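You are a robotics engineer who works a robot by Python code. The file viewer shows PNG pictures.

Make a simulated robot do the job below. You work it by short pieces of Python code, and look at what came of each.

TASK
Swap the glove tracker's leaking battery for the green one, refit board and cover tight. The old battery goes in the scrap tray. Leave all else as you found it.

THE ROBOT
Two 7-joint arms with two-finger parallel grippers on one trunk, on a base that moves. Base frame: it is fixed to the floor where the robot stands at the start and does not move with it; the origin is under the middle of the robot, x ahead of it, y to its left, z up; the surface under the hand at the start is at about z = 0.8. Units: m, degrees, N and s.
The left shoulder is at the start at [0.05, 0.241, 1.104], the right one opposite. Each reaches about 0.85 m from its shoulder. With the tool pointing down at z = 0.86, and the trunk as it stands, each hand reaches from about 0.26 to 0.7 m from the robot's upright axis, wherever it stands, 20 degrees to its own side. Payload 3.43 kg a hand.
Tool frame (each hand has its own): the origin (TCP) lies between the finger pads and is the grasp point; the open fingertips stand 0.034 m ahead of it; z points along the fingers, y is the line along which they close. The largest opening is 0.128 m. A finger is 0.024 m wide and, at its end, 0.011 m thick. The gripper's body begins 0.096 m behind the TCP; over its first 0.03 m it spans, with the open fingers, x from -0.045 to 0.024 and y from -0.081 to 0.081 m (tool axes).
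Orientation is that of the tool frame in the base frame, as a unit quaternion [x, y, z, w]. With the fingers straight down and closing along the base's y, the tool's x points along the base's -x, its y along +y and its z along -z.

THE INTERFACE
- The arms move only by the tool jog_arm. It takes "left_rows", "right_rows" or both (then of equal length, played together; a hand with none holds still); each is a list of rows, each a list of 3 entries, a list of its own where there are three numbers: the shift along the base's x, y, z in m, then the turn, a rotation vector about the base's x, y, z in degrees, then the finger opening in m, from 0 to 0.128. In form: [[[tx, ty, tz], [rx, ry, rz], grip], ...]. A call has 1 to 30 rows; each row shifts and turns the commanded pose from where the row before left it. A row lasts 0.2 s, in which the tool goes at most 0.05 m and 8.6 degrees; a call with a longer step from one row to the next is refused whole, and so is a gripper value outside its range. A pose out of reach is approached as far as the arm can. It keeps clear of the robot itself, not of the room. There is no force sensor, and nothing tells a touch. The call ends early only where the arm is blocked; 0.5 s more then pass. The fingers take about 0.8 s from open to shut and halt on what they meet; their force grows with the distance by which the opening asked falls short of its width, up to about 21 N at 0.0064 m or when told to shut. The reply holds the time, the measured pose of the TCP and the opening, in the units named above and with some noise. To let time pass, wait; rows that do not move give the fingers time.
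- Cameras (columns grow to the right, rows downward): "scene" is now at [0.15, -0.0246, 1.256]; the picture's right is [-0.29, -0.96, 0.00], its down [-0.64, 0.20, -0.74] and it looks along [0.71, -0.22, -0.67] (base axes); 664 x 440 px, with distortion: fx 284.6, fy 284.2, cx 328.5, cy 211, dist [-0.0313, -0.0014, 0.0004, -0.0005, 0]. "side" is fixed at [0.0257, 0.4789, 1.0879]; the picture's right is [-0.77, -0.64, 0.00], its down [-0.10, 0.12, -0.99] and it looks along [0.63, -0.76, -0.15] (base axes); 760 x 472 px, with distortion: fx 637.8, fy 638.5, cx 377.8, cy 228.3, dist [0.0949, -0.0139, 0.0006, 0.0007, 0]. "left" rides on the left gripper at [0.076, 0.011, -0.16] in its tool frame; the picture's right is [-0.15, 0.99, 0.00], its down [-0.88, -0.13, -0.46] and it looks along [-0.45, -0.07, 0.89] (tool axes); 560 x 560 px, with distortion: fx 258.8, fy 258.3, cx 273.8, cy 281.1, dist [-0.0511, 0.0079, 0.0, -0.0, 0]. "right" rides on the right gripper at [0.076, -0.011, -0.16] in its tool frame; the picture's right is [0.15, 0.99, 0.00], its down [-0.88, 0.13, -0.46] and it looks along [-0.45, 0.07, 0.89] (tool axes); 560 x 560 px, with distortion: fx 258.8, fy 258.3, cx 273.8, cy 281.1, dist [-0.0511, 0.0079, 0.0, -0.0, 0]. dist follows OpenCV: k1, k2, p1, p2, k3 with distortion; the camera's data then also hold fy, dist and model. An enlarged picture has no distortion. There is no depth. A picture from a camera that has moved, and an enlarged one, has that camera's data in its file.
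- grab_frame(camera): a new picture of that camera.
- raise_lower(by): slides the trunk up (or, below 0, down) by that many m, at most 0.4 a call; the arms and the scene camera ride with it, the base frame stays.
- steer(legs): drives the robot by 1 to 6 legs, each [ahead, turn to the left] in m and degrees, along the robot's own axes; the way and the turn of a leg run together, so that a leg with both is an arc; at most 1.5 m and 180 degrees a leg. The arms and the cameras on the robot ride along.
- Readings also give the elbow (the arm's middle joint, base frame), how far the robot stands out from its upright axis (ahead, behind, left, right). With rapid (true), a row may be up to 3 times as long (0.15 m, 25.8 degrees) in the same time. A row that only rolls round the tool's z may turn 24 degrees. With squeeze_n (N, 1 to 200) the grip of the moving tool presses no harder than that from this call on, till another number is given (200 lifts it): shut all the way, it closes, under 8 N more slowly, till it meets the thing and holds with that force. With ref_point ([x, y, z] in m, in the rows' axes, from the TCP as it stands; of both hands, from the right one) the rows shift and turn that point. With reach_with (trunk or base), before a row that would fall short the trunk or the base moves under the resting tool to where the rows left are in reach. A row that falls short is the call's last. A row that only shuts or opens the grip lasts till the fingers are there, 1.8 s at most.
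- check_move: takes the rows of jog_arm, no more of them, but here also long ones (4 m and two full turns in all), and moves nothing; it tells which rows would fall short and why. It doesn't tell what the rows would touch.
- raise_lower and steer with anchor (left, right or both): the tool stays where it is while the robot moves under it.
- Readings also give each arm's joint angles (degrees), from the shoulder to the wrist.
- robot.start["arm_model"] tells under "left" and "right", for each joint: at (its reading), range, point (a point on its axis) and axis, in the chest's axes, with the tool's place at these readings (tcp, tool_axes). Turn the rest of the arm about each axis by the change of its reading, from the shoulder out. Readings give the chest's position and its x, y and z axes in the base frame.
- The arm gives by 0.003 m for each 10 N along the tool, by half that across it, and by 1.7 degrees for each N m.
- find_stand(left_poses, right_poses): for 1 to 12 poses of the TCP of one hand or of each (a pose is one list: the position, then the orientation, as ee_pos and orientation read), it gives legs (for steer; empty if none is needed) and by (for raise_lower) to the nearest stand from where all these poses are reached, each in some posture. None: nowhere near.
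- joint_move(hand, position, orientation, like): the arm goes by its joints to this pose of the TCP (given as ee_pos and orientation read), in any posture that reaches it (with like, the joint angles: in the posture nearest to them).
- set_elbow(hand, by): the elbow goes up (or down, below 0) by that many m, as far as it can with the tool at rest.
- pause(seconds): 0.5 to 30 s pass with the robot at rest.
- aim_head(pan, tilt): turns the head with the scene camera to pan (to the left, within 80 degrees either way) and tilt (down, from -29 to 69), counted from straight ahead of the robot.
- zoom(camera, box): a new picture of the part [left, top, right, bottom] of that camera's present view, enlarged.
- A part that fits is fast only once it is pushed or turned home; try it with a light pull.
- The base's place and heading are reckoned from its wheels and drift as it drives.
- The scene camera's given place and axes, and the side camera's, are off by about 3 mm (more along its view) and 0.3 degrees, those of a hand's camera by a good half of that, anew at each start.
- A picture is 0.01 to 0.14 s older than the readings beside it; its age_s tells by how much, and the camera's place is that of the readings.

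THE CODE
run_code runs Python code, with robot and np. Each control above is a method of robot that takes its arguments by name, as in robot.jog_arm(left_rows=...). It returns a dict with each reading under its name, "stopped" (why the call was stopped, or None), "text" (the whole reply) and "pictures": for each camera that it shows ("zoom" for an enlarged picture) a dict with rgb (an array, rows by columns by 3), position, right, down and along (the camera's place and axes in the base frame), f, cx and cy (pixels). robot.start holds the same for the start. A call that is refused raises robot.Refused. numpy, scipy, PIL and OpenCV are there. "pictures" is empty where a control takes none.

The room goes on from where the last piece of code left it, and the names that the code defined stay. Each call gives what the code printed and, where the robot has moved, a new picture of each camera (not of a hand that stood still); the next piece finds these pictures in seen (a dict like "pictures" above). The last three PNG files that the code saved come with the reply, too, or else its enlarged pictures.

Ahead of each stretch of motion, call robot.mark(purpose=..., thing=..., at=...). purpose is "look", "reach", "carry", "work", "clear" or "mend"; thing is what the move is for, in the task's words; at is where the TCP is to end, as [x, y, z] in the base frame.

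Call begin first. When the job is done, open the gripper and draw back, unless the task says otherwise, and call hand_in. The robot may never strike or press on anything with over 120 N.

Request:
begin()

```text
The code runs in /workdir/runs/start0.
time: 0.0
left_ee_pos: [0.3482, 0.1308, 1.0625]
left_orientation: [-0.001, 1.0, 0.001, 0.0]
left_width: 0.1279
left_joint angles: [111.2, 36.6, -76.1, 112.3, 116.9, -106.9, 81.9]
left_elbow: [0.2916, 0.41, 1.202]
right_ee_pos: [0.4319, -0.2684, 1.0082]
right_orientation: [0.0, 1.0, 0.0, 0.0]
right_width: 0.1282
right_joint angles: [90.8, 51.7, -64.6, 103.6, -82.8, 115.2, -126.3]
right_elbow: [0.2575, -0.4745, 1.1168]
trunk travel left (down, up): [-0.275, 0.126]
robot x, y, heading: [0.0032, -0.0001, 0.1]
stands out: [0.48, 0.28, 0.474, 0.544]
chest position: [0.0, 0.0009, 1.1036]
chest axes: [[1.0, 0.0, 0.0], [0.0, 1.0, 0.0], [0.0, 0.0, 1.0]]
head pan, tilt: [-17.1, 41.9]
at 0 s; pictures: scene, right, left, side
```

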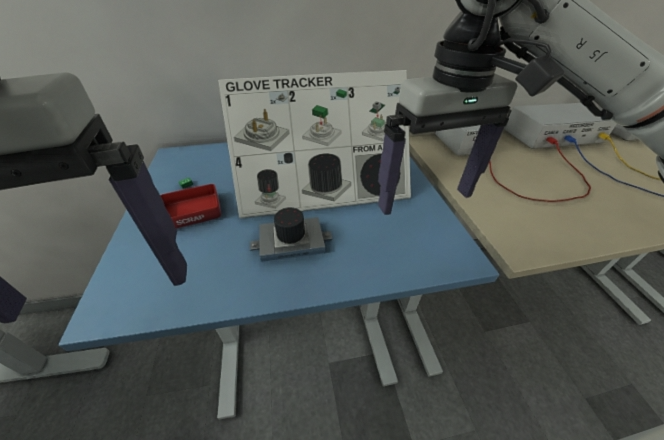

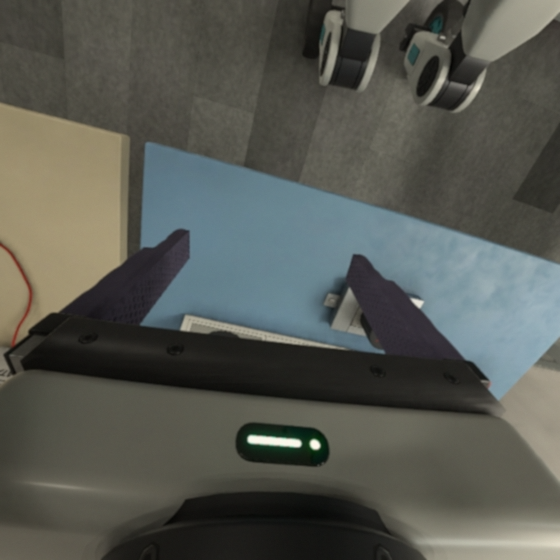

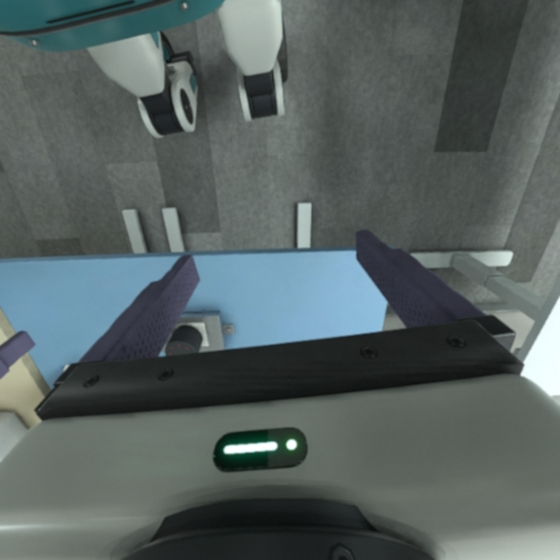

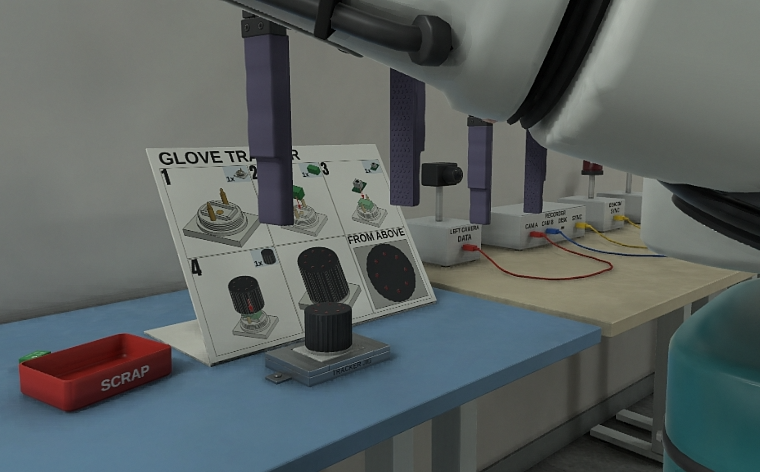

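```python
from PIL import Image
print(robot.start.keys())
print(robot.start['arm_model'])
def Z(cam, box, name):
    r = robot.zoom(camera=cam, box=box)
    p = r['pictures']['zoom']
    Image.fromarray(p['rgb']).save(name)
    print(name, p['rgb'].shape, {k:v for k,v in p.items() if k!='rgb'})
    return p
z1=Z('scene',[215,65,415,220],'a.png')
z2=Z('side',[140,135,445,370],'b.png')
z3=Z('scene',[235,190,345,275],'c.png')
```

```text
dict_keys(['stopped', 'text', 'time', 'left_ee_pos', 'left_orientation', 'left_width', 'left_joint angles', 'left_elbow', 'right_ee_pos', 'right_orientation', 'right_width', 'right_joint angles', 'right_elbow', 'trunk travel left (down, up)', 'robot x, y, heading', 'stands out', 'chest position', 'chest axes', 'head pan, tilt', 'pictures', 'arm_model'])
{'left': {'at': [111.15, 36.6, -76.07, 112.32, 116.89, -106.89, 81.92], 'range': [[-66.0, 170.0], [-23.0, 147.0], [-147.0, 147.0], [2.0, 144.0], [-164.0, 164.0], [-115.0, 115.0], [-172.0, 172.0]], 'point': [[0.05, 0.1767, 0.0], [0.05, 0.2411, 0.0], [0.1196, 0.2966, 0.0269], [0.2912, 0.4104, 0.0985], [0.3214, 0.3245, 0.135], [0.3488, 0.1313, 0.1944], [0.3488, 0.1313, 0.1394]], 'axis': [[0.0, -1.0, 0.0], [-0.3609, 0.0, 0.9326], [-0.7488, -0.5962, -0.2897], [0.4841, -0.1933, -0.8534], [-0.1345, 0.9473, -0.2908], [-0.9901, -0.1405, 0.0001], [0.0001, 0.0002, 1.0]], 'slides': [False, False, False, False, False, False, False], 'tcp': [0.3488, 0.1313, -0.0416], 'tool_axes': [[-1.0, -0.0001, 0.0001], [-0.0001, 1.0, -0.0002], [-0.0001, -0.0002, -1.0]]}, 'right': {'at': [90.83, 51.69, -64.55, 103.64, -82.84, 115.16, -126.29], 'range': [[-66.0, 170.0], [-23.0, 147.0], [-147.0, 147.0], [2.0, 144.0], [-164.0, 164.0], [-115.0, 115.0], [-172.0, 172.0]], 'point': [[0.05, -0.1768, 0.0], [0.05, -0.2412, 0.0],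 [0.1076, -0.3141, 0.0008], [0.2562, -0.4732, 0.0116], [0.323, -0.4158, 0.0547], [0.4324, -0.2671, 0.1414], [0.4324, -0.2671, 0.0864]], 'axis': [[0.0, -1.0, 0.0], [0.0145, 0.0, -0.9999], [0.6198, -0.7847, 0.009], [-0.3502, -0.2663, 0.898], [0.5362, 0.7291, 0.4254], [-0.8057, 0.5924, 0.0003], [-0.0002, 0.0003, -1.0]], 'slides': [False, False, False, False, False, False, False], 'tcp': [0.4324, -0.267, -0.0946], 'tool_axes': [[-1.0, 0.0006, 0.0002], [0.0006, 1.0, 0.0003], [-0.0002, 0.0003, -1.0]]}}
a.png (441, 664, 3) {'position': array([ 0.15  , -0.0246,  1.256 ]), 'right': array([-0.2943, -0.9557,  0.    ]), 'down': array([-0.6378,  0.1964, -0.7447]), 'along': array([ 0.7118, -0.2192, -0.6674]), 'f': 796.8, 'cx': 370.4, 'cy': 415.2, 'age_s': 0.02}
b.png (473, 760, 3) {'position': array([0.0257, 0.4789, 1.0879]), 'right': array([-0.7665, -0.6422,  0.    ]), 'down': array([-0.0988,  0.1179, -0.9881]), 'along': array([ 0.6346, -0.7574, -0.1538]), 'f': 1290.4, 'cx': 549.7, 'cy': 187.8, 'age_s': 0.018}
c.png (441, 664, 3) {'position': array([ 0.15  , -0.0246,  1.256 ]), 'right': array([-0.2943, -0.9557,  0.    ]), 'down': array([-0.6378,  0.1964, -0.7447]), 'along': array([ 0.7118, -0.2192, -0.6674]), 'f': 1466.5, 'cx': 531.1, 'cy': 108.6, 'age_s': 0.02}
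at 0 s; pictures: a.png, b.png, c.png
```

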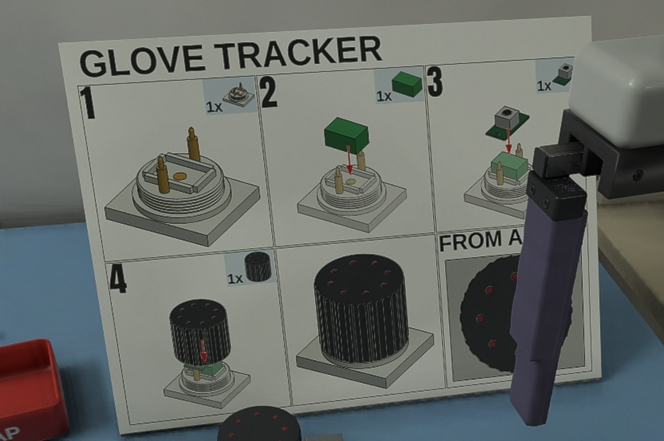

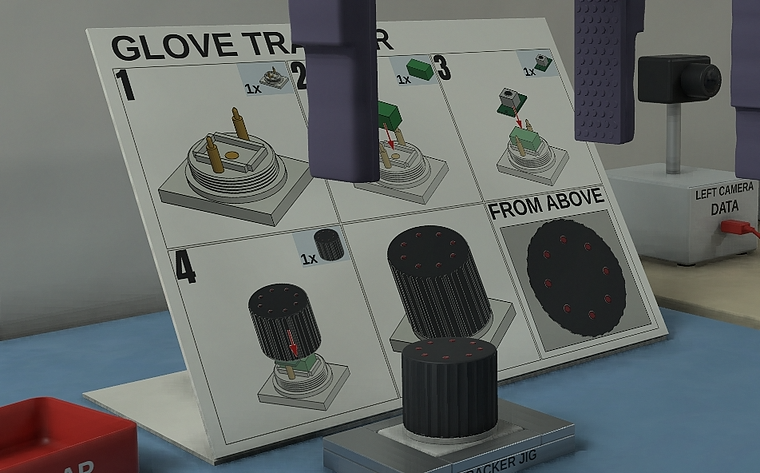

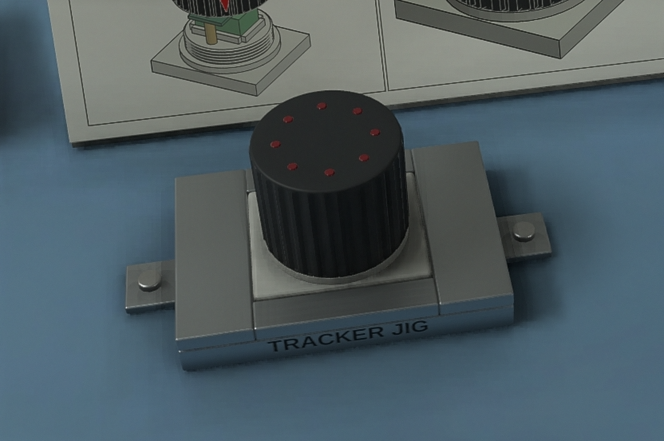

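```python
z1=Z('scene',[228,90,298,152],'a.png')
z2=Z('scene',[290,85,350,152],'b.png')
z3=Z('scene',[345,82,405,150],'c.png')
```

```text
a.png (441, 664, 3) {'position': array([ 0.15  , -0.0246,  1.256 ]), 'right': array([-0.2943, -0.9557,  0.    ]), 'down': array([-0.6378,  0.1964, -0.7447]), 'along': array([ 0.7118, -0.2192, -0.6674]), 'f': 1983.5, 'cx': 791.8, 'cy': 853.1, 'age_s': 0.02}
b.png (441, 664, 3) {'position': array([ 0.15  , -0.0246,  1.256 ]), 'right': array([-0.2943, -0.9557,  0.    ]), 'down': array([-0.6378,  0.1964, -0.7447]), 'along': array([ 0.7118, -0.2192, -0.6674]), 'f': 1847.9, 'cx': 387.4, 'cy': 824.9, 'age_s': 0.02}
c.png (441, 664, 3) {'position': array([ 0.15  , -0.0246,  1.256 ]), 'right': array([-0.2943, -0.9557,  0.    ]), 'down': array([-0.6378,  0.1964, -0.7447]), 'along': array([ 0.7118, -0.2192, -0.6674]), 'f': 1811.4, 'cx': 33.2, 'cy': 830.1, 'age_s': 0.02}
at 0 s; pictures: a.png, b.png, c.png
```

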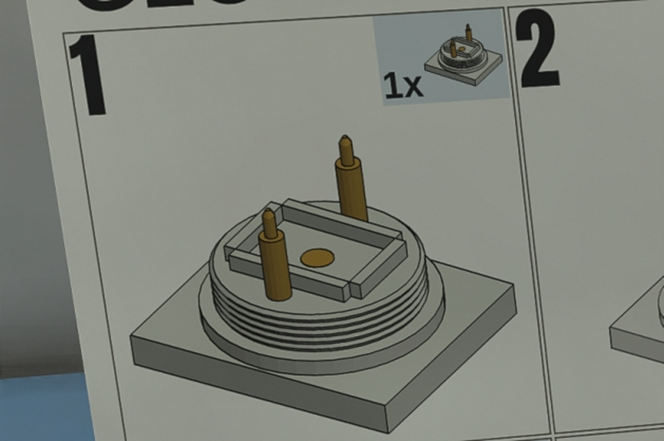

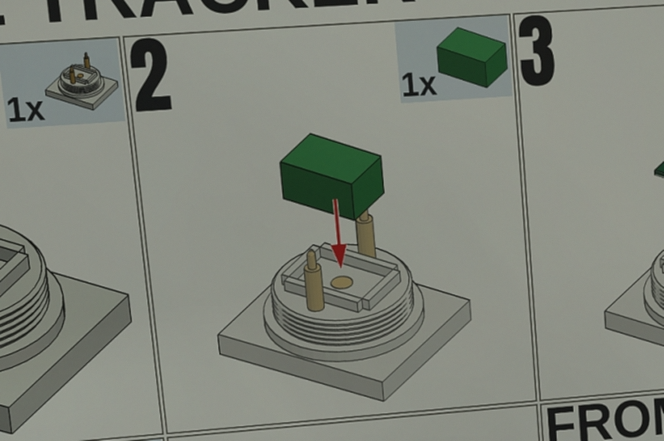

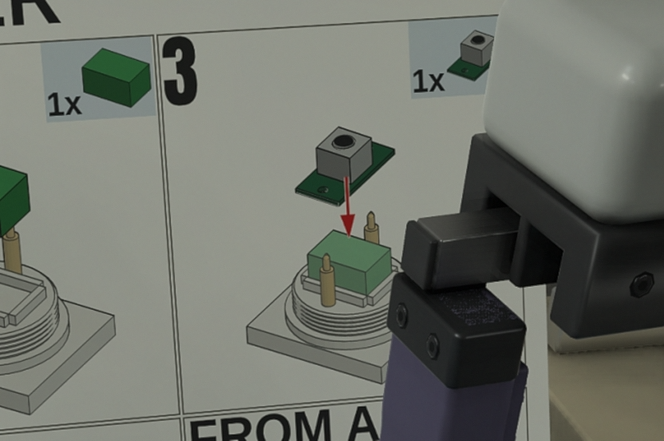

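```python
z1=Z('side',[170,170,270,255],'a.png')
z2=Z('side',[325,158,400,235],'b.png')
z3=Z('side',[210,245,300,345],'c.png')
```

```text
a.png (473, 760, 3) {'position': array([0.0257, 0.4789, 1.0879]), 'right': array([-0.7665, -0.6422,  0.    ]), 'down': array([-0.0988,  0.1179, -0.9881]), 'along': array([ 0.6346, -0.7574, -0.1538]), 'f': 3560.3, 'cx': 1254.8, 'cy': 324.1, 'age_s': 0.018}
b.png (473, 760, 3) {'position': array([0.0257, 0.4789, 1.0879]), 'right': array([-0.7665, -0.6422,  0.    ]), 'down': array([-0.0988,  0.1179, -0.9881]), 'along': array([ 0.6346, -0.7574, -0.1538]), 'f': 3923.2, 'cx': 473.9, 'cy': 431.4, 'age_s': 0.018}
c.png (473, 760, 3) {'position': array([0.0257, 0.4789, 1.0879]), 'right': array([-0.7665, -0.6422,  0.    ]), 'down': array([-0.0988,  0.1179, -0.9881]), 'along': array([ 0.6346, -0.7574, -0.1538]), 'f': 3029.2, 'cx': 960.0, 'cy': -78.7, 'age_s': 0.018}
at 0 s; pictures: a.png, b.png, c.png
```

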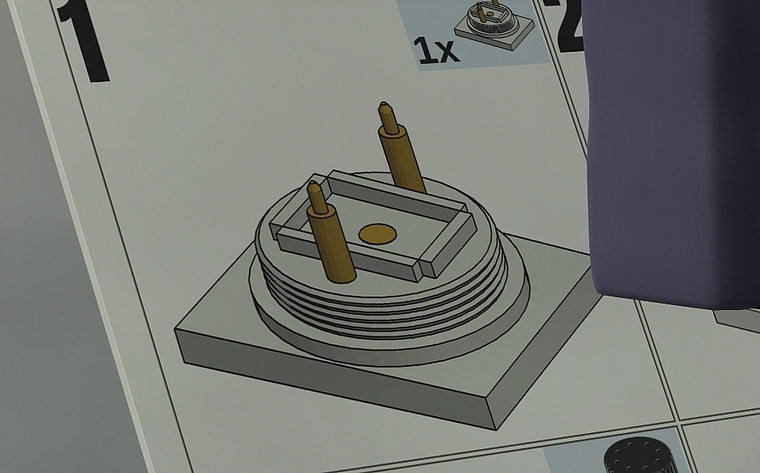

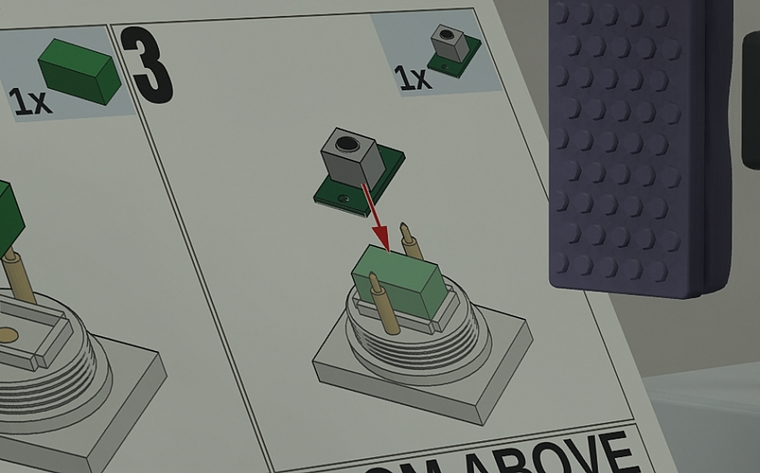

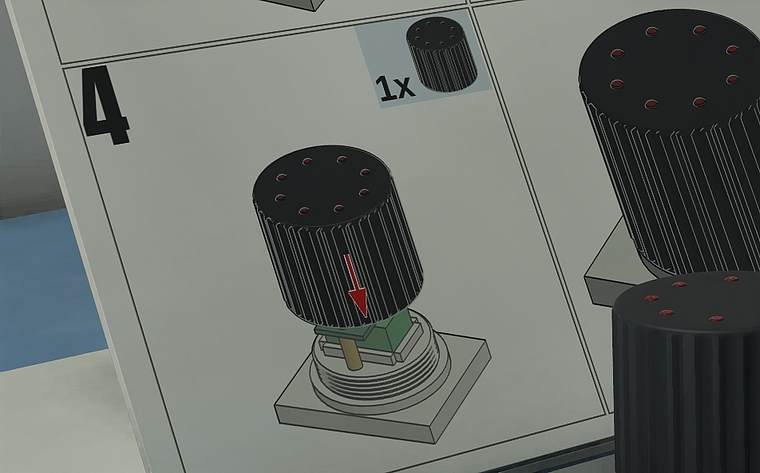

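```python
z1=Z('scene',[150,165,240,235],'a.png')
z2=Z('side',[0,320,180,420],'b.png')
z3=Z('side',[255,290,400,395],'c.png')
```

```text
a.png (441, 664, 3) {'position': array([ 0.15  , -0.0246,  1.256 ]), 'right': array([-0.2943, -0.9557,  0.    ]), 'down': array([-0.6378,  0.1964, -0.7447]), 'along': array([ 0.7118, -0.2192, -0.6674]), 'f': 1765.0, 'cx': 1167.9, 'cy': 289.8, 'age_s': 0.02}
b.png (473, 760, 3) {'position': array([0.0257, 0.4789, 1.0879]), 'right': array([-0.7665, -0.6422,  0.    ]), 'down': array([-0.0988,  0.1179, -0.9881]), 'along': array([ 0.6346, -0.7574, -0.1538]), 'f': 2819.3, 'cx': 1620.5, 'cy': -376.2, 'age_s': 0.018}
c.png (473, 760, 3) {'position': array([0.0257, 0.4789, 1.0879]), 'right': array([-0.7665, -0.6422,  0.    ]), 'down': array([-0.0988,  0.1179, -0.9881]), 'along': array([ 0.6346, -0.7574, -0.1538]), 'f': 2896.3, 'cx': 607.3, 'cy': -278.6, 'age_s': 0.018}
at 0 s; pictures: a.png, b.png, c.png
```

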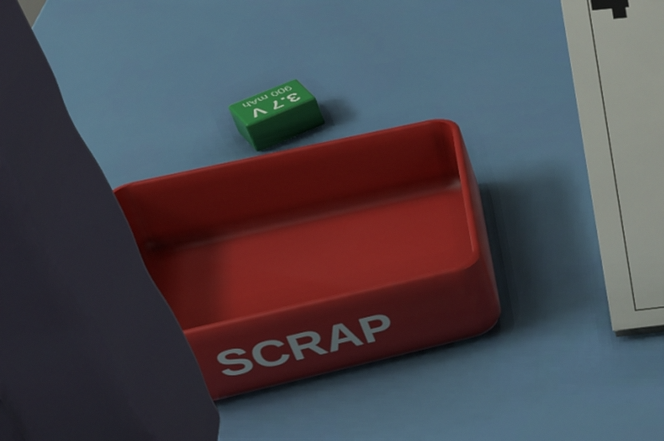

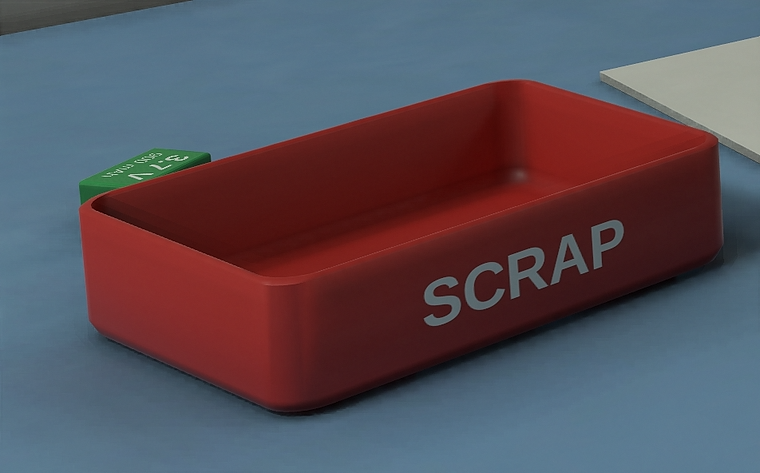

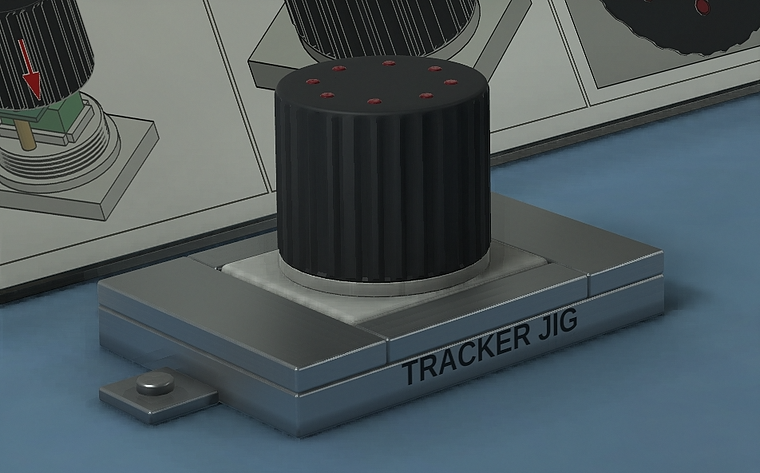

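```python
import cv2
from scipy.spatial.transform import Rotation as Rot
from scipy.optimize import least_squares
np.set_printoptions(precision=4, suppress=True, linewidth=160)
def ray(p,u,v):
    f=p['f']; fy=p.get('fy',f)
    x=(u-p['cx'])/f; y=(v-p['cy'])/fy
    if p.get('dist') is not None:
        K=np.array([[f,0,p['cx']],[0,fy,p['cy']],[0,0,1.]])
        x,y=cv2.undistortPoints(np.array([[[u,v]]],float),K,np.array(p['dist'],float))[0,0]
    d=np.array(p['along'])+x*np.array(p['right'])+y*np.array(p['down'])
    return np.array(p['position'],float), d/np.linalg.norm(d)
def proj(p,X):
    X=np.atleast_2d(np.array(X,float))-np.array(p['position'])
    x=X@np.array(p['right']); y=X@np.array(p['down']); z=X@np.array(p['along'])
    x=x/z;y=y/z
    if p.get('dist') is not None:
        k1,k2,p1,p2,k3=p['dist']; r2=x*x+y*y
        s=1+k1*r2+k2*r2*r2+k3*r2**3
        x,y=x*s+2*p1*x*y+p2*(r2+2*x*x), y*s+p1*(r2+2*y*y)+2*p2*x*y
    return np.stack([p['cx']+p['f']*x,p['cy']+p.get('fy',p['f'])*y],1)
def tri(*obs):
    A=np.zeros((3,3));b=np.zeros(3);rs=[]
    for p,u,v in obs:
        o,d=ray(p,u,v);M=np.eye(3)-np.outer(d,d);A+=M;b+=M@o;rs.append((o,M))
    X=np.linalg.solve(A,b)
    return X,[round(float(np.linalg.norm(M@(X-o)))*1000,2) for o,M in rs]
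def onz(p,u,v,z):
    o,d=ray(p,u,v);return o+d*(z-o[2])/d[2]
sc=Z('scene',[235,190,345,275],'c.png'); sd=z3
sdots=[(322,105),(357,111),(375,132),(363,157),(329,172),(292,166),(275,144),(288,119)]
ddots=[(390,63),(435,68),(451,82),(426,96),(374,101),(327,95),(312,82),(339,68)]
a=np.mean(sdots,0);b=np.mean(ddots,0)
print('cap top',tri((sc,*a),(sd,*b)))
print('jig FL',tri((sc,177,340),(sd,299,371)))
print('jig FR',tri((sc,513,292),(sd,663,251)))
print('jig BL',tri((sc,175,178),(sd,98,283)))
print('jig FL bottom',tri((sc,183,370),(sd,300,437)))
print('bolt',tri((sc,149,279),(sd,155,379)))
print('base FL',tri((sc,254,299),(sd,355,325)))
print('base BL',tri((sc,248,194),(sd,221,265)))
print('base FR',tri((sc,431,274),(sd,549,260)))
print('bat',tri((z1,297,79),(z2,210,153)),tri((z1,229,106),(z2,80,183)))
print('tray FR top',tri((z1,477,265),(z2,716,138)),'BR',tri((z1,450,121),(z2,515,81)))
print({k:v for k,v in robot.start['pictures']['right'].items() if k!='rgb'})
```

```text
c.png (441, 664, 3) {'position': array([ 0.15  , -0.0246,  1.256 ]), 'right': array([-0.2943, -0.9557,  0.    ]), 'down': array([-0.6378,  0.1964, -0.7447]), 'along': array([ 0.7118, -0.2192, -0.6674]), 'f': 1466.5, 'cx': 531.1, 'cy': 108.6, 'age_s': 0.02}
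cap top (array([ 0.5683, -0.0709,  0.8688]), [1.23, 1.23])
jig FL (array([ 0.5303, -0.0014,  0.8164]), [1.45, 1.45])
jig FR (array([ 0.5169, -0.1307,  0.8157]), [0.89, 0.89])
jig BL (array([ 0.6191, -0.0114,  0.8162]), [1.6, 1.6])
jig FL bottom (array([ 0.5297, -0.0008,  0.7993]), [1.35, 1.35])
bolt (array([0.5758, 0.0064, 0.805 ]), [1.27, 1.27])
base FL (array([ 0.5418, -0.0327,  0.8166]), [1.48, 1.48])
base BL (array([ 0.5997, -0.0393,  0.8177]), [0.98, 0.98])
base FR (array([ 0.5344, -0.1019,  0.817 ]), [0.96, 0.96])
bat (array([0.8443, 0.1438, 0.8174]), [7.51, 7.51]) (array([0.8484, 0.1755, 0.8123]), [2.79, 2.79])
tray FR top (array([0.6875, 0.073 , 0.8325]), [0.93, 0.93]) BR (array([0.7801, 0.0811, 0.8324]), [2.39, 2.39])
{'position': array([ 0.3572, -0.2782,  1.1692]), 'right': array([-0.1459,  0.9893,  0.0009]), 'down': array([0.88  , 0.1293, 0.457 ]), 'along': array([ 0.452 ,  0.0675, -0.8895]), 'f': 258.8, 'cx': 273.8, 'cy': 281.1, 'fy': 258.3, 'dist': array([-0.0511,  0.0079,  0.    , -0.    ,  0.    ]), 'model': 'radial', 'age_s': 0.016}
at 0 s; pictures: c.png
```

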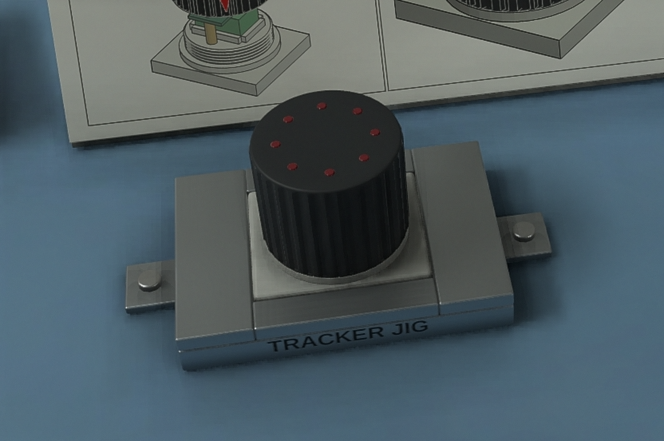

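```python
S0=robot.start['pictures']['scene']; D0=robot.start['pictures']['side']; L0=robot.start['pictures']['left']; R0=robot.start['pictures']['right']
for n,(u,v) in dict(FL=(60,345),FR=(498,275),BL=(159,148),sheetL=(239,218),sheetR=(411,197)).items(): print(n,onz(S0,u,v,0.8))
print('sheet TL',tri((S0,219,80),(D0,146,149)),'TR',tri((S0,406,70),(D0,376,144)),'BL',tri((S0,239,217),(D0,212,365)),'BR',tri((S0,411,196),(D0,437,302)))
for z in (0.812,0.816,0.82):
    print(z,[onz(z1,u,v,z)[:2] for u,v in [(229,106),(297,79),(317,100),(248,128)]])
print([onz(z1,u,v,0.8)[:2] for u,v in [(257,150),(325,123)]])
print('tray',[onz(z1,u,v,0.8325)[:2] for u,v in [(477,265),(452,120),(115,188)]],[onz(z2,u,v,0.8325)[:2] for u,v in [(716,138),(515,81),(82,205),(283,283)]])
for (u,v) in [(297,246),(311,246),(297,203),(311,203),(124,210),(165,209)]: print('foot',onz(L0,u,v,0.03))
for (u,v) in [(218,418),(234,418),(383,385),(397,383),(428,375),(442,373)]: print('foot S',onz(S0,u,v,0.02))
for (u,v) in [(262,118),(170,135)]: print('wheel',onz(L0,u,v,0.08))
def qdown(yaw):
    return (Rot.from_euler('z',yaw,degrees=True)*Rot.from_quat([0,1,0,0])).as_quat().tolist()
r=robot.find_stand(left_poses=[[0.84,0.165,0.835]+qdown(0),[0.568,-0.071,0.86]+qdown(0),[0.84,0.165,0.92]+qdown(0)],right_poses=[[0.568,-0.071,0.87]+qdown(0)])
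print(r['text'])
zb=Z('scene',[165,168,207,198],'a.png')
Image.fromarray(L0['rgb']).resize((1120,1120),Image.LANCZOS).save('b.png')
Image.fromarray(S0['rgb']).resize((1328,880),Image.LANCZOS).save('c.png')
```

```text
FL [0.4539 0.335  0.8   ]
FR [ 0.3616 -0.434   0.8   ]
BL [1.0916 0.2608 0.8   ]
sheetL [0.6746 0.0332 0.8   ]
sheetR [ 0.6257 -0.3911  0.8   ]
sheet TL (array([0.8241, 0.0112, 1.0618]), [2.32, 2.32]) TR (array([ 0.7729, -0.4063,  1.0621]), [1.56, 1.56]) BL (array([0.6699, 0.0311, 0.8028]), [3.44, 3.44]) BR (array([ 0.6287, -0.3948,  0.7978]), [2.24, 2.24])
0.812 [array([0.8536, 0.1777]), array([0.8663, 0.1511]), array([0.8472, 0.142 ]), array([0.8345, 0.1687])]
0.816 [array([0.8473, 0.1759]), array([0.8598, 0.1495]), array([0.8409, 0.1405]), array([0.8283, 0.167 ])]
0.82 [array([0.841, 0.174]), array([0.8534, 0.1479]), array([0.8347, 0.139 ]), array([0.8222, 0.1653])]
[array([0.8352, 0.1691]), array([0.8471, 0.1424])]
tray [array([0.6889, 0.0735]), array([0.7845, 0.0817]), array([0.7768, 0.2057])] [array([0.6852, 0.0737]), array([0.7732, 0.0833]), array([0.7633, 0.2055]), array([0.6729, 0.1967])]
foot [0.7042 0.1933 0.03  ]
foot [0.714  0.2605 0.03  ]
foot [0.5008 0.2153 0.03  ]
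foot [0.5099 0.2778 0.03  ]
foot [ 0.4099 -0.5761  0.03  ]
foot [ 0.4362 -0.3844  0.03  ]
foot S [0.5078 0.285  0.02  ]
foot S [0.4915 0.229  0.02  ]
foot S [ 0.4335 -0.3344  0.02  ]
foot S [ 0.4234 -0.3898  0.02  ]
foot S [ 0.4119 -0.5215  0.02  ]
foot S [ 0.401  -0.5793  0.02  ]
wheel [0.1541 0.1157 0.08  ]
wheel [ 0.1548 -0.2501  0.08  ]
legs: [[0.225, 0.0], [0.0, -15.0]]
by: 0.1
a.png (441, 664, 3) {'position': array([ 0.15  , -0.0246,  1.256 ]), 'right': array([-0.2943, -0.9557,  0.    ]), 'down': array([-0.6378,  0.1964, -0.7447]), 'along': array([ 0.7118, -0.2192, -0.6674]), 'f': 3995.6, 'cx': 2349.4, 'cy': 617.9, 'age_s': 0.02}
at 0 s; pictures: scene, side, a.png, b.png, c.png
```

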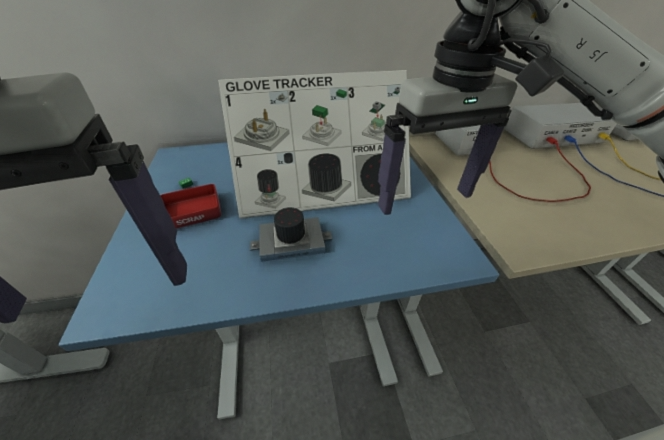

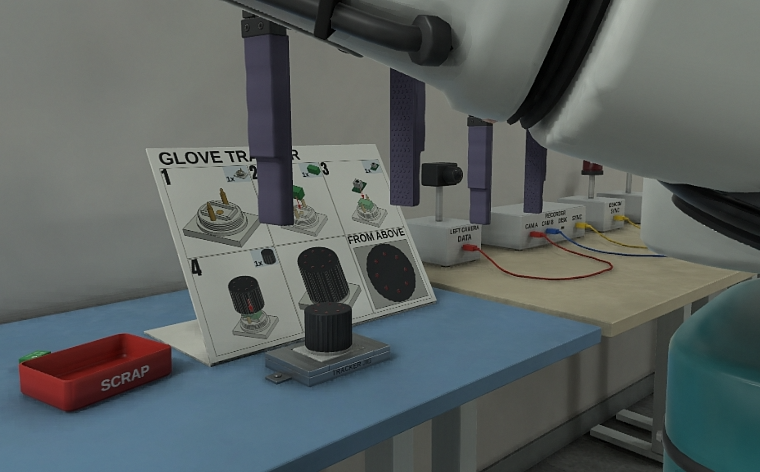

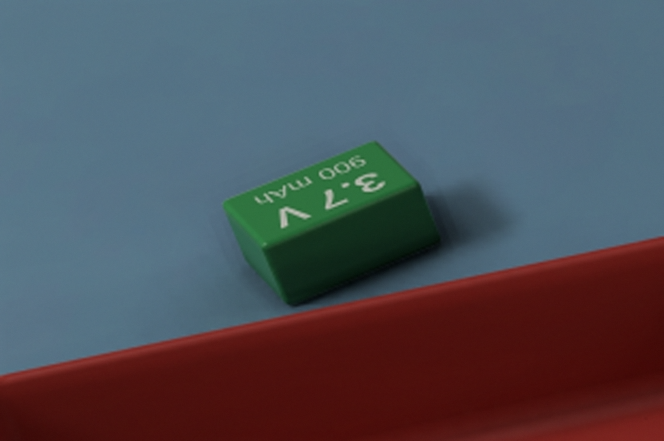

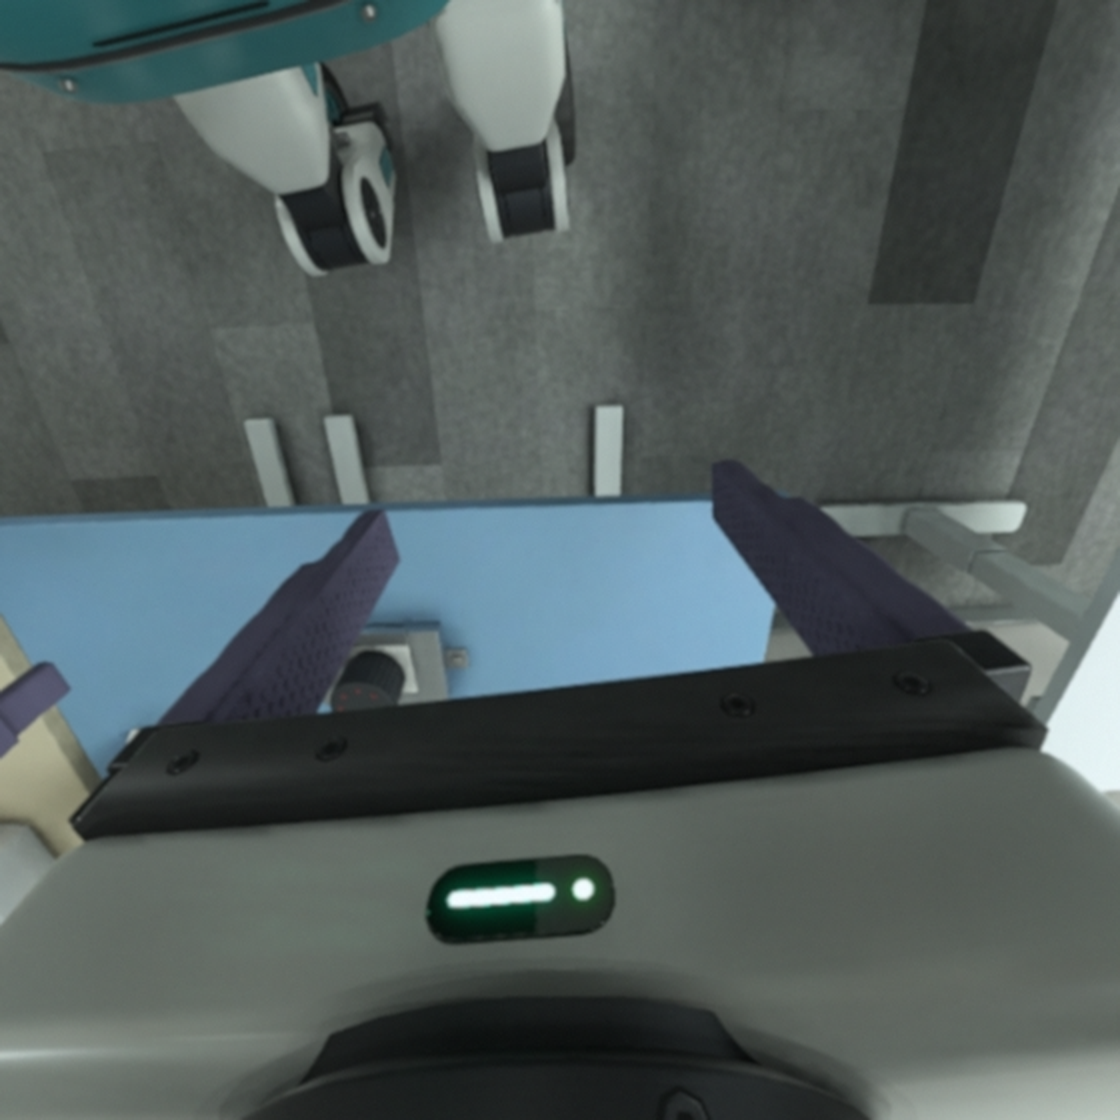

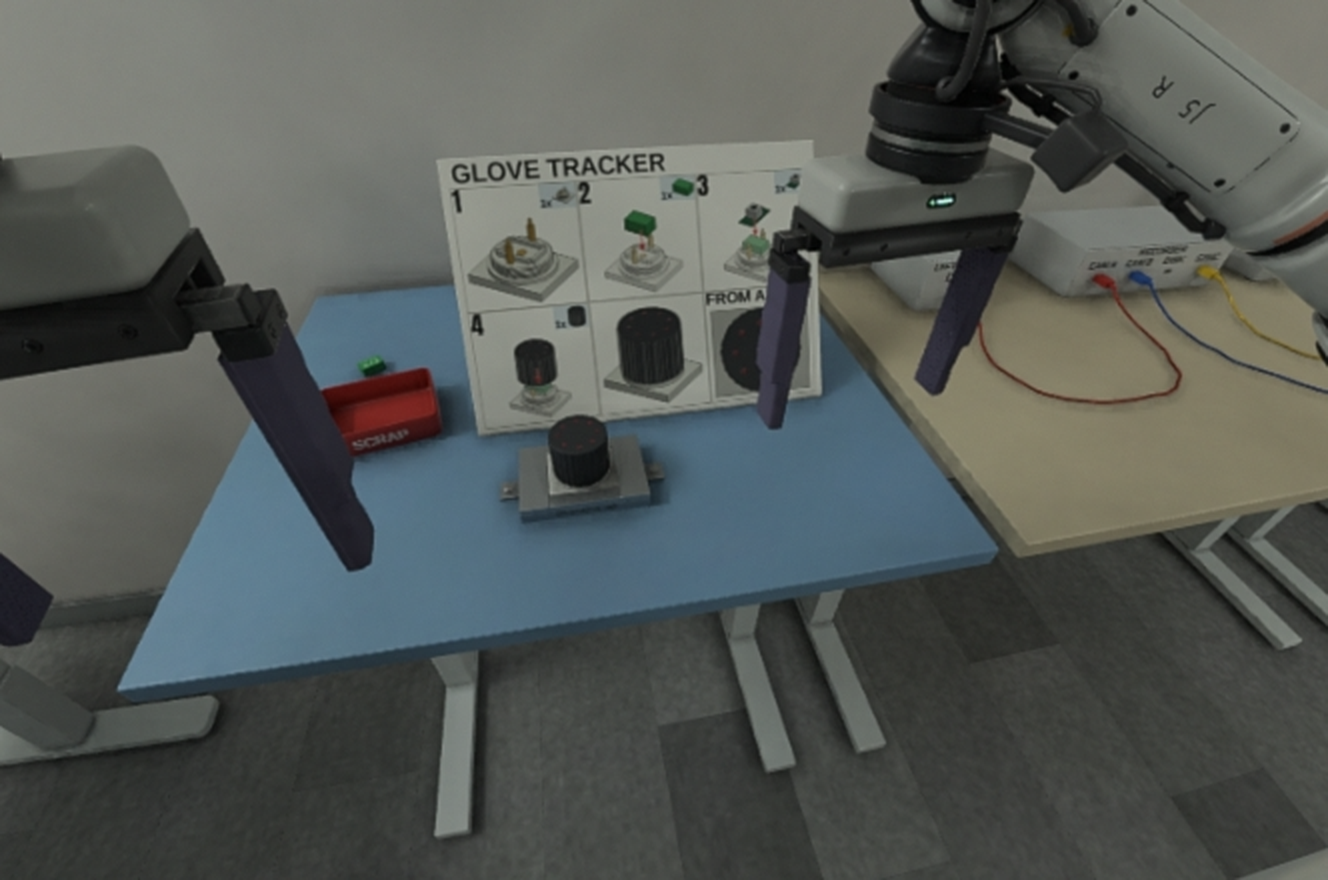

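```python
AM=robot.start['arm_model']
def fk(hand,q):
    m=AM[hand]; R=np.eye(3); t=np.zeros(3); pts=[]
    for i in range(7):
        a=np.array(m['axis'][i]);a/=np.linalg.norm(a);p=np.array(m['point'][i])
        pts.append(R@p+t)
        Ri=Rot.from_rotvec(a*np.radians(q[i]-m['at'][i])).as_matrix()
        t=t+R@(p-Ri@p);R=R@Ri
    return R@np.array(m['tcp'])+t, R@np.array(m['tool_axes']).T, pts
def ik(hand,pos,yaw,stand,q0=None,w=1e-4):
    x,y,h,z=stand
    Rb=Rot.from_euler('z',h,degrees=True).as_matrix()
    P=Rb.T@(np.array(pos)-[x,y,z]); Rt=Rb.T@Rot.from_quat(qdown(yaw)).as_matrix()
    m=AM[hand]; lo,hi=np.array(m['range']).T
    q0=np.clip(np.array(m['at'] if q0 is None else q0,float),lo+.1,hi-.1)
    def f(q):
        p,R,_=fk(hand,q)
        return np.r_[(p-P)*10,Rot.from_matrix(R@Rt.T).as_rotvec(),w*(q-q0)[:6]]
    s=least_squares(f,q0,bounds=(lo,hi))
    p,R,pts=fk(hand,s.x)
    return s.x.round(0), round(np.linalg.norm(p-P)*1000,1), (Rb@pts[3]+[x,y,z]).round(2)
for st in [(0.2,-0.012,-7,1.104),(0.2,-0.012,-7,1.184),(0.185,-0.02,-12,1.184)]:
    print(st)
    print(' L bat',ik('left',[0.844,0.158,0.836],25,st))
    print(' L bat up',ik('left',[0.844,0.158,0.92],25,st))
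    print(' L trk',ik('left',[0.568,-0.071,0.865],-6,st))
    print(' L trk up',ik('left',[0.568,-0.071,0.95],-6,st))
    print(' R trk',ik('right',[0.568,-0.071,0.87],-6,st))
    print(' R trk up',ik('right',[0.568,-0.071,0.95],-6,st))
    print(' R side',ik('right',[0.53,-0.23,0.86],-6,st))
print('torso',tri((L0,185,6),(D0,700,440)))
a=Z('side',[600,230,760,472],'a.png')
```

```text
(0.2, -0.012, -7, 1.104)
 L bat (array([ 89.,  25., -96.,  50.,  93., -85.,  57.]), np.float64(0.0), array([0.58, 0.3 , 1.1 ]))
 L bat up (array([ 97.,  25., -94.,  49.,  95., -93.,  57.]), np.float64(0.0), array([0.58, 0.3 , 1.14]))
 L trk (array([ 92.,  12., -93., 103.,  92., -87.,  92.]), np.float64(0.0), array([0.59, 0.23, 1.12]))
 L trk up (array([101.,  12., -86., 101., 102., -94.,  91.]), np.float64(0.0), array([0.58, 0.23, 1.16]))
 R trk (array([ 79.,  16., -79., 107., -97., 101., -92.]), np.float64(0.0), array([ 0.51, -0.36,  1.05]))
 R trk up (array([ 88.,  15., -73., 105., -87., 107., -91.]), np.float64(0.0), array([ 0.52, -0.35,  1.1 ]))
 R side (array([  74.,   48.,  -74.,  126.,  -96.,   99., -105.]), np.float64(0.0), array([ 0.41, -0.5 ,  1.05]))
(0.2, -0.012, -7, 1.184)
 L bat (array([ 82.,  22., -97.,  45.,  92., -77.,  55.]), np.float64(0.0), array([0.58, 0.29, 1.14]))
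 L bat up (array([ 89.,  25., -96.,  50.,  93., -85.,  57.]), np.float64(0.0), array([0.58, 0.3 , 1.18]))
 L trk (array([ 84.,  11., -99., 101.,  82., -81.,  92.]), np.float64(0.0), array([0.59, 0.22, 1.15]))
 L trk up (array([ 93.,  12., -93., 103.,  92., -87.,  92.]), np.float64(0.0), array([0.59, 0.23, 1.2 ]))
 R trk (array([  71.,   17.,  -85.,  105., -107.,   94.,  -94.]), np.float64(0.0), array([ 0.5 , -0.36,  1.09]))
 R trk up (array([ 79.,  16., -79., 107., -97., 101., -92.]), np.float64(0.0), array([ 0.51, -0.36,  1.13]))
 R side (array([  66.,   48.,  -81.,  124., -108.,   91., -107.]), np.float64(0.0), array([ 0.4, -0.5,  1.1]))
(0.185, -0.02, -12, 1.184)
 L bat (array([ 81.,  31., -97.,  48.,  92., -77.,  55.]), np.float64(0.0), array([0.58, 0.29, 1.14]))
 L bat up (array([ 89.,  33., -95.,  54.,  93., -85.,  57.]), np.float64(0.0), array([0.58, 0.3 , 1.18]))
 L trk (array([ 84.,  19., -99., 105.,  82., -81.,  92.]), np.float64(0.0), array([0.59, 0.22, 1.15]))
 L trk up (array([ 92.,  20., -92., 107.,  92., -88.,  93.]), np.float64(0.0), array([0.59, 0.23, 1.2 ]))
 R trk (array([  73.,    9.,  -85.,   96., -107.,   94., -100.]), np.float64(0.0), array([ 0.47, -0.35,  1.09]))
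 R trk up (array([ 81.,   8., -80.,  98., -98., 100., -98.]), np.float64(0.0), array([ 0.48, -0.35,  1.14]))
 R side (array([  68.,   39.,  -82.,  116., -108.,   92., -111.]), np.float64(0.0), array([ 0.38, -0.49,  1.09]))
torso (array([0.1245, 0.0734, 0.8969]), [10.4, 10.4])
a.png (473, 760, 3) {'position': array([0.0257, 0.4789, 1.0879]), 'right': array([-0.7665, -0.6422,  0.    ]), 'down': array([-0.0988,  0.1179, -0.9881]), 'along': array([ 0.6346, -0.7574, -0.1538]), 'f': 1277.0, 'cx': -17.4, 'cy': -3.2, 'age_s': 0.018}
at 0 s; pictures: a.png
```

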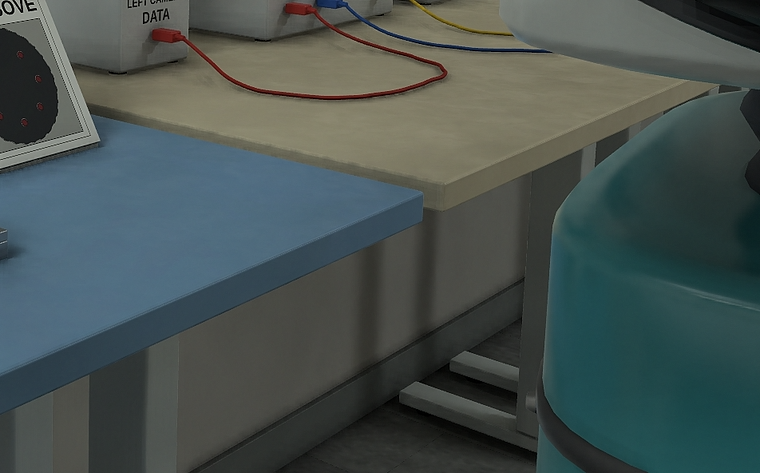

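```python
ref_sc=Z('scene',[262,203,318,251],'a.png'); ref_sd=Z('side',[285,296,375,368],'b.png')
robot.mark(purpose='reach',thing='cover of the glove tracker',at=[0.568,-0.071,0.87])
r=robot.raise_lower(by=0.08); print(r['stopped'])
r=robot.steer(legs=[[0.19,-7]]); print(r['text'])
```

```text
a.png (441, 664, 3) {'position': array([ 0.15  , -0.0246,  1.256 ]), 'right': array([-0.2943, -0.9557,  0.    ]), 'down': array([-0.6378,  0.1964, -0.7447]), 'along': array([ 0.7118, -0.2192, -0.6674]), 'f': 2605.8, 'cx': 684.6, 'cy': 73.2, 'age_s': 0.02}
b.png (473, 760, 3) {'position': array([0.0257, 0.4789, 1.0879]), 'right': array([-0.7665, -0.6422,  0.    ]), 'down': array([-0.0988,  0.1179, -0.9881]), 'along': array([ 0.6346, -0.7574, -0.1538]), 'f': 4218.8, 'cx': 695.2, 'cy': -446.3, 'age_s': 0.018}
None
time: 3.4
left_ee_pos: [0.5469, 0.076, 1.1418]
left_orientation: [0.061, 0.998, -0.001, 0.0]
left_width: 0.1279
left_joint angles: [111.1, 36.6, -76.2, 112.3, 116.8, -106.8, 81.9]
left_elbow: [0.5226, 0.3585, 1.2784]
right_ee_pos: [0.5829, -0.3294, 1.0885]
right_orientation: [0.061, 0.998, 0.0, 0.0]
right_width: 0.1282
right_joint angles: [90.7, 51.7, -64.5, 103.7, -82.9, 115.1, -126.4]
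right_elbow: [0.38, -0.5121, 1.1931]
trunk travel left (down, up): [-0.355, 0.046]
robot x, y, heading: [0.1851, -0.0118, -7.1]
stands out: [0.481, 0.28, 0.474, 0.544]
chest position: [0.185, -0.0114, 1.1848]
chest axes: [[0.9926, -0.1214, -0.0004], [0.1214, 0.9926, 0.0], [0.0004, -0.0001, 1.0]]
head pan, tilt: [-17.1, 41.9]
at 3 s; pictures: scene, right, left, side, a.png, b.png
```

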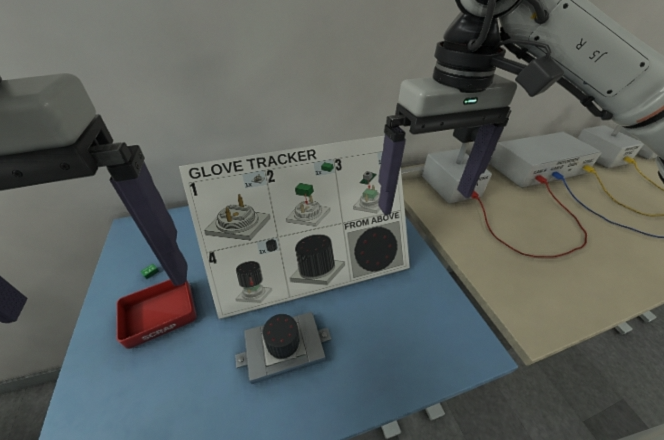

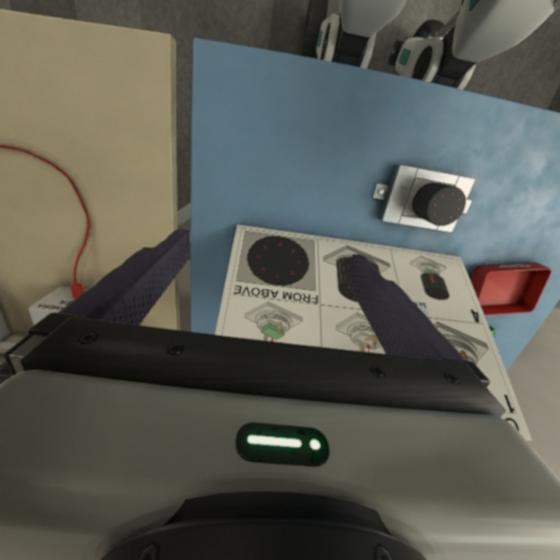

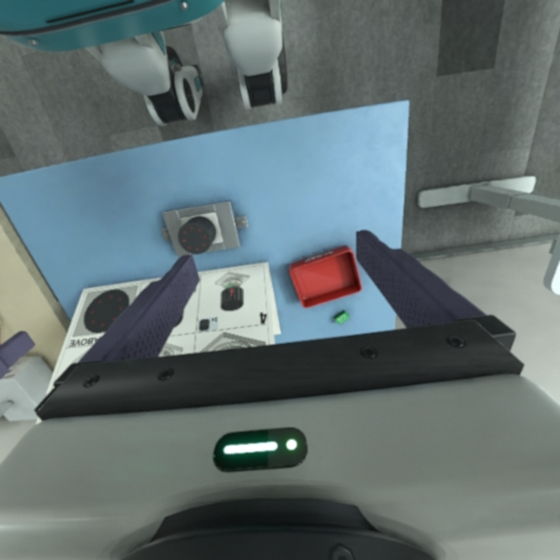

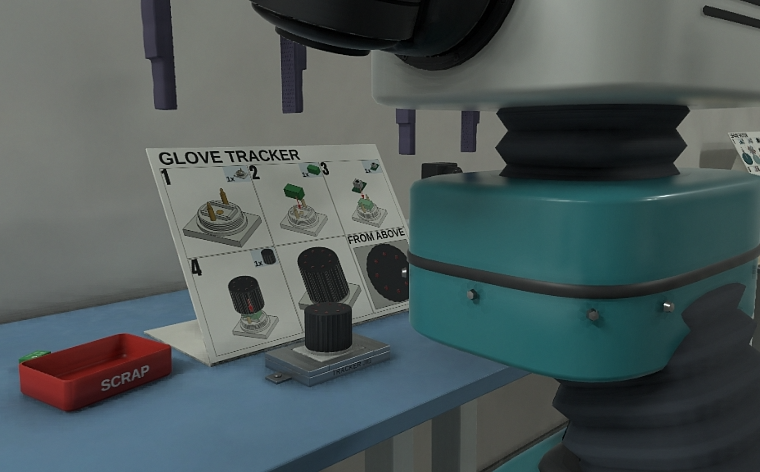

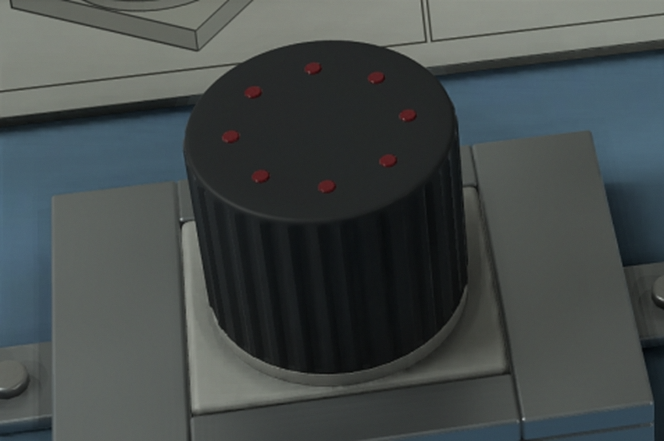

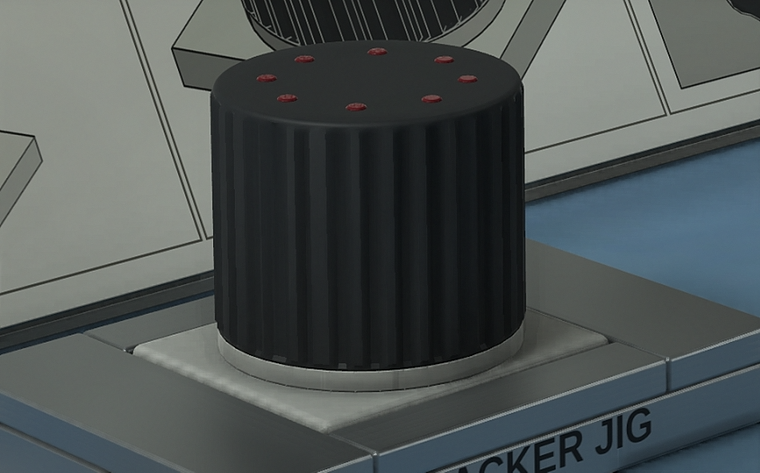

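```python
def Zq(cam,box,name=None):
    p=robot.zoom(camera=cam,box=[int(round(b)) for b in box])['pictures']['zoom']
    if name: Image.fromarray(p['rgb']).save(name)
    return p
def ZX(cam,X,half,name=None,base=None):
    p0=base or robot.grab_frame(camera=cam)['pictures'][cam]
    u,v=proj(p0,X)[0]; H,W=p0['rgb'].shape[:2]
    hv=half*H/W
    u=min(max(u,half),W-half); v=min(max(v,hv),H-hv)
    return Zq(cam,[u-half,v-hv,u+half,v+hv],name)
def reddots(p,near=None,rad=1e9,th=18):
    im=p['rgb'].astype(float); s=im[...,0]-0.5*(im[...,1]+im[...,2])
    s=cv2.GaussianBlur(s,(0,0),1.0)
    n,lab,st,c=cv2.connectedComponentsWithStats((s>th).astype(np.uint8))
    out=[c[i] for i in range(1,n) if 8<st[i,4]<900 and (near is None or np.linalg.norm(c[i]-near)<rad)]
    return np.array(out)
C=np.array([0.568,-0.071,0.869])
P1={c:ZX(c,C,h,n) for c,h,n in [('scene',55,'a.png'),('left',47,'b.png'),('right',47,'c.png')]}
P1['side']=ref_sd; P1['scene0']=ref_sc
cen={}
for c,p in P1.items():
    uv=proj(p,C)[0]; d=reddots(p,uv,0.03*p['f']/((C-p['position'])@p['along']))
    X=np.array([onz(p,u,v,0.869) for u,v in d]); m=X.mean(0)
    ang=np.degrees(np.arctan2(X[:,1]-m[1],X[:,0]-m[0]))%45
    print(c,len(d),m,np.linalg.norm(X-m,axis=1).mean().round(4),ang.round(1))
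    cen[c]=(p,*proj(p,m)[0])
print(tri(cen['left'],cen['right']),tri(cen['left'],cen['right'],cen['scene']),tri(cen['scene0'],cen['side']),tri(*[cen[c] for c in ('left','right','scene','side')]))
```

```text
scene 8 [ 0.5663 -0.0697  0.869 ] 0.0192 [38.3 38.1 38.1 38.1 38.2 38.2 38.1 38.2]
left 8 [ 0.5694 -0.0729  0.869 ] 0.019 [38.3 38.4 38.4 38.4 38.3 38.3 38.4 38.4]
right 8 [ 0.5697 -0.0749  0.869 ] 0.0191 [38.1 38.2 38.1 38.2 38.2 38.3 38.1 38.1]
side 8 [ 0.5653 -0.0691  0.869 ] 0.0188 [38.2 39.  38.6 39.  38.9 38.5 38.7 38.4]
scene0 8 [ 0.5699 -0.0707  0.869 ] 0.0192 [38.3 37.9 38.2 38.1 38.  38.3 38.1 38.4]
(array([ 0.5699, -0.0736,  0.8671]), [0.11, 0.11]) (array([ 0.5696, -0.0721,  0.8656]), [2.07, 0.89, 2.65]) (array([ 0.5685, -0.0711,  0.8688]), [1.18, 1.18]) (array([ 0.5691, -0.0723,  0.8669]), [1.45, 1.42, 3.0, 0.8])
at 3 s; pictures: a.png, b.png, c.png
```

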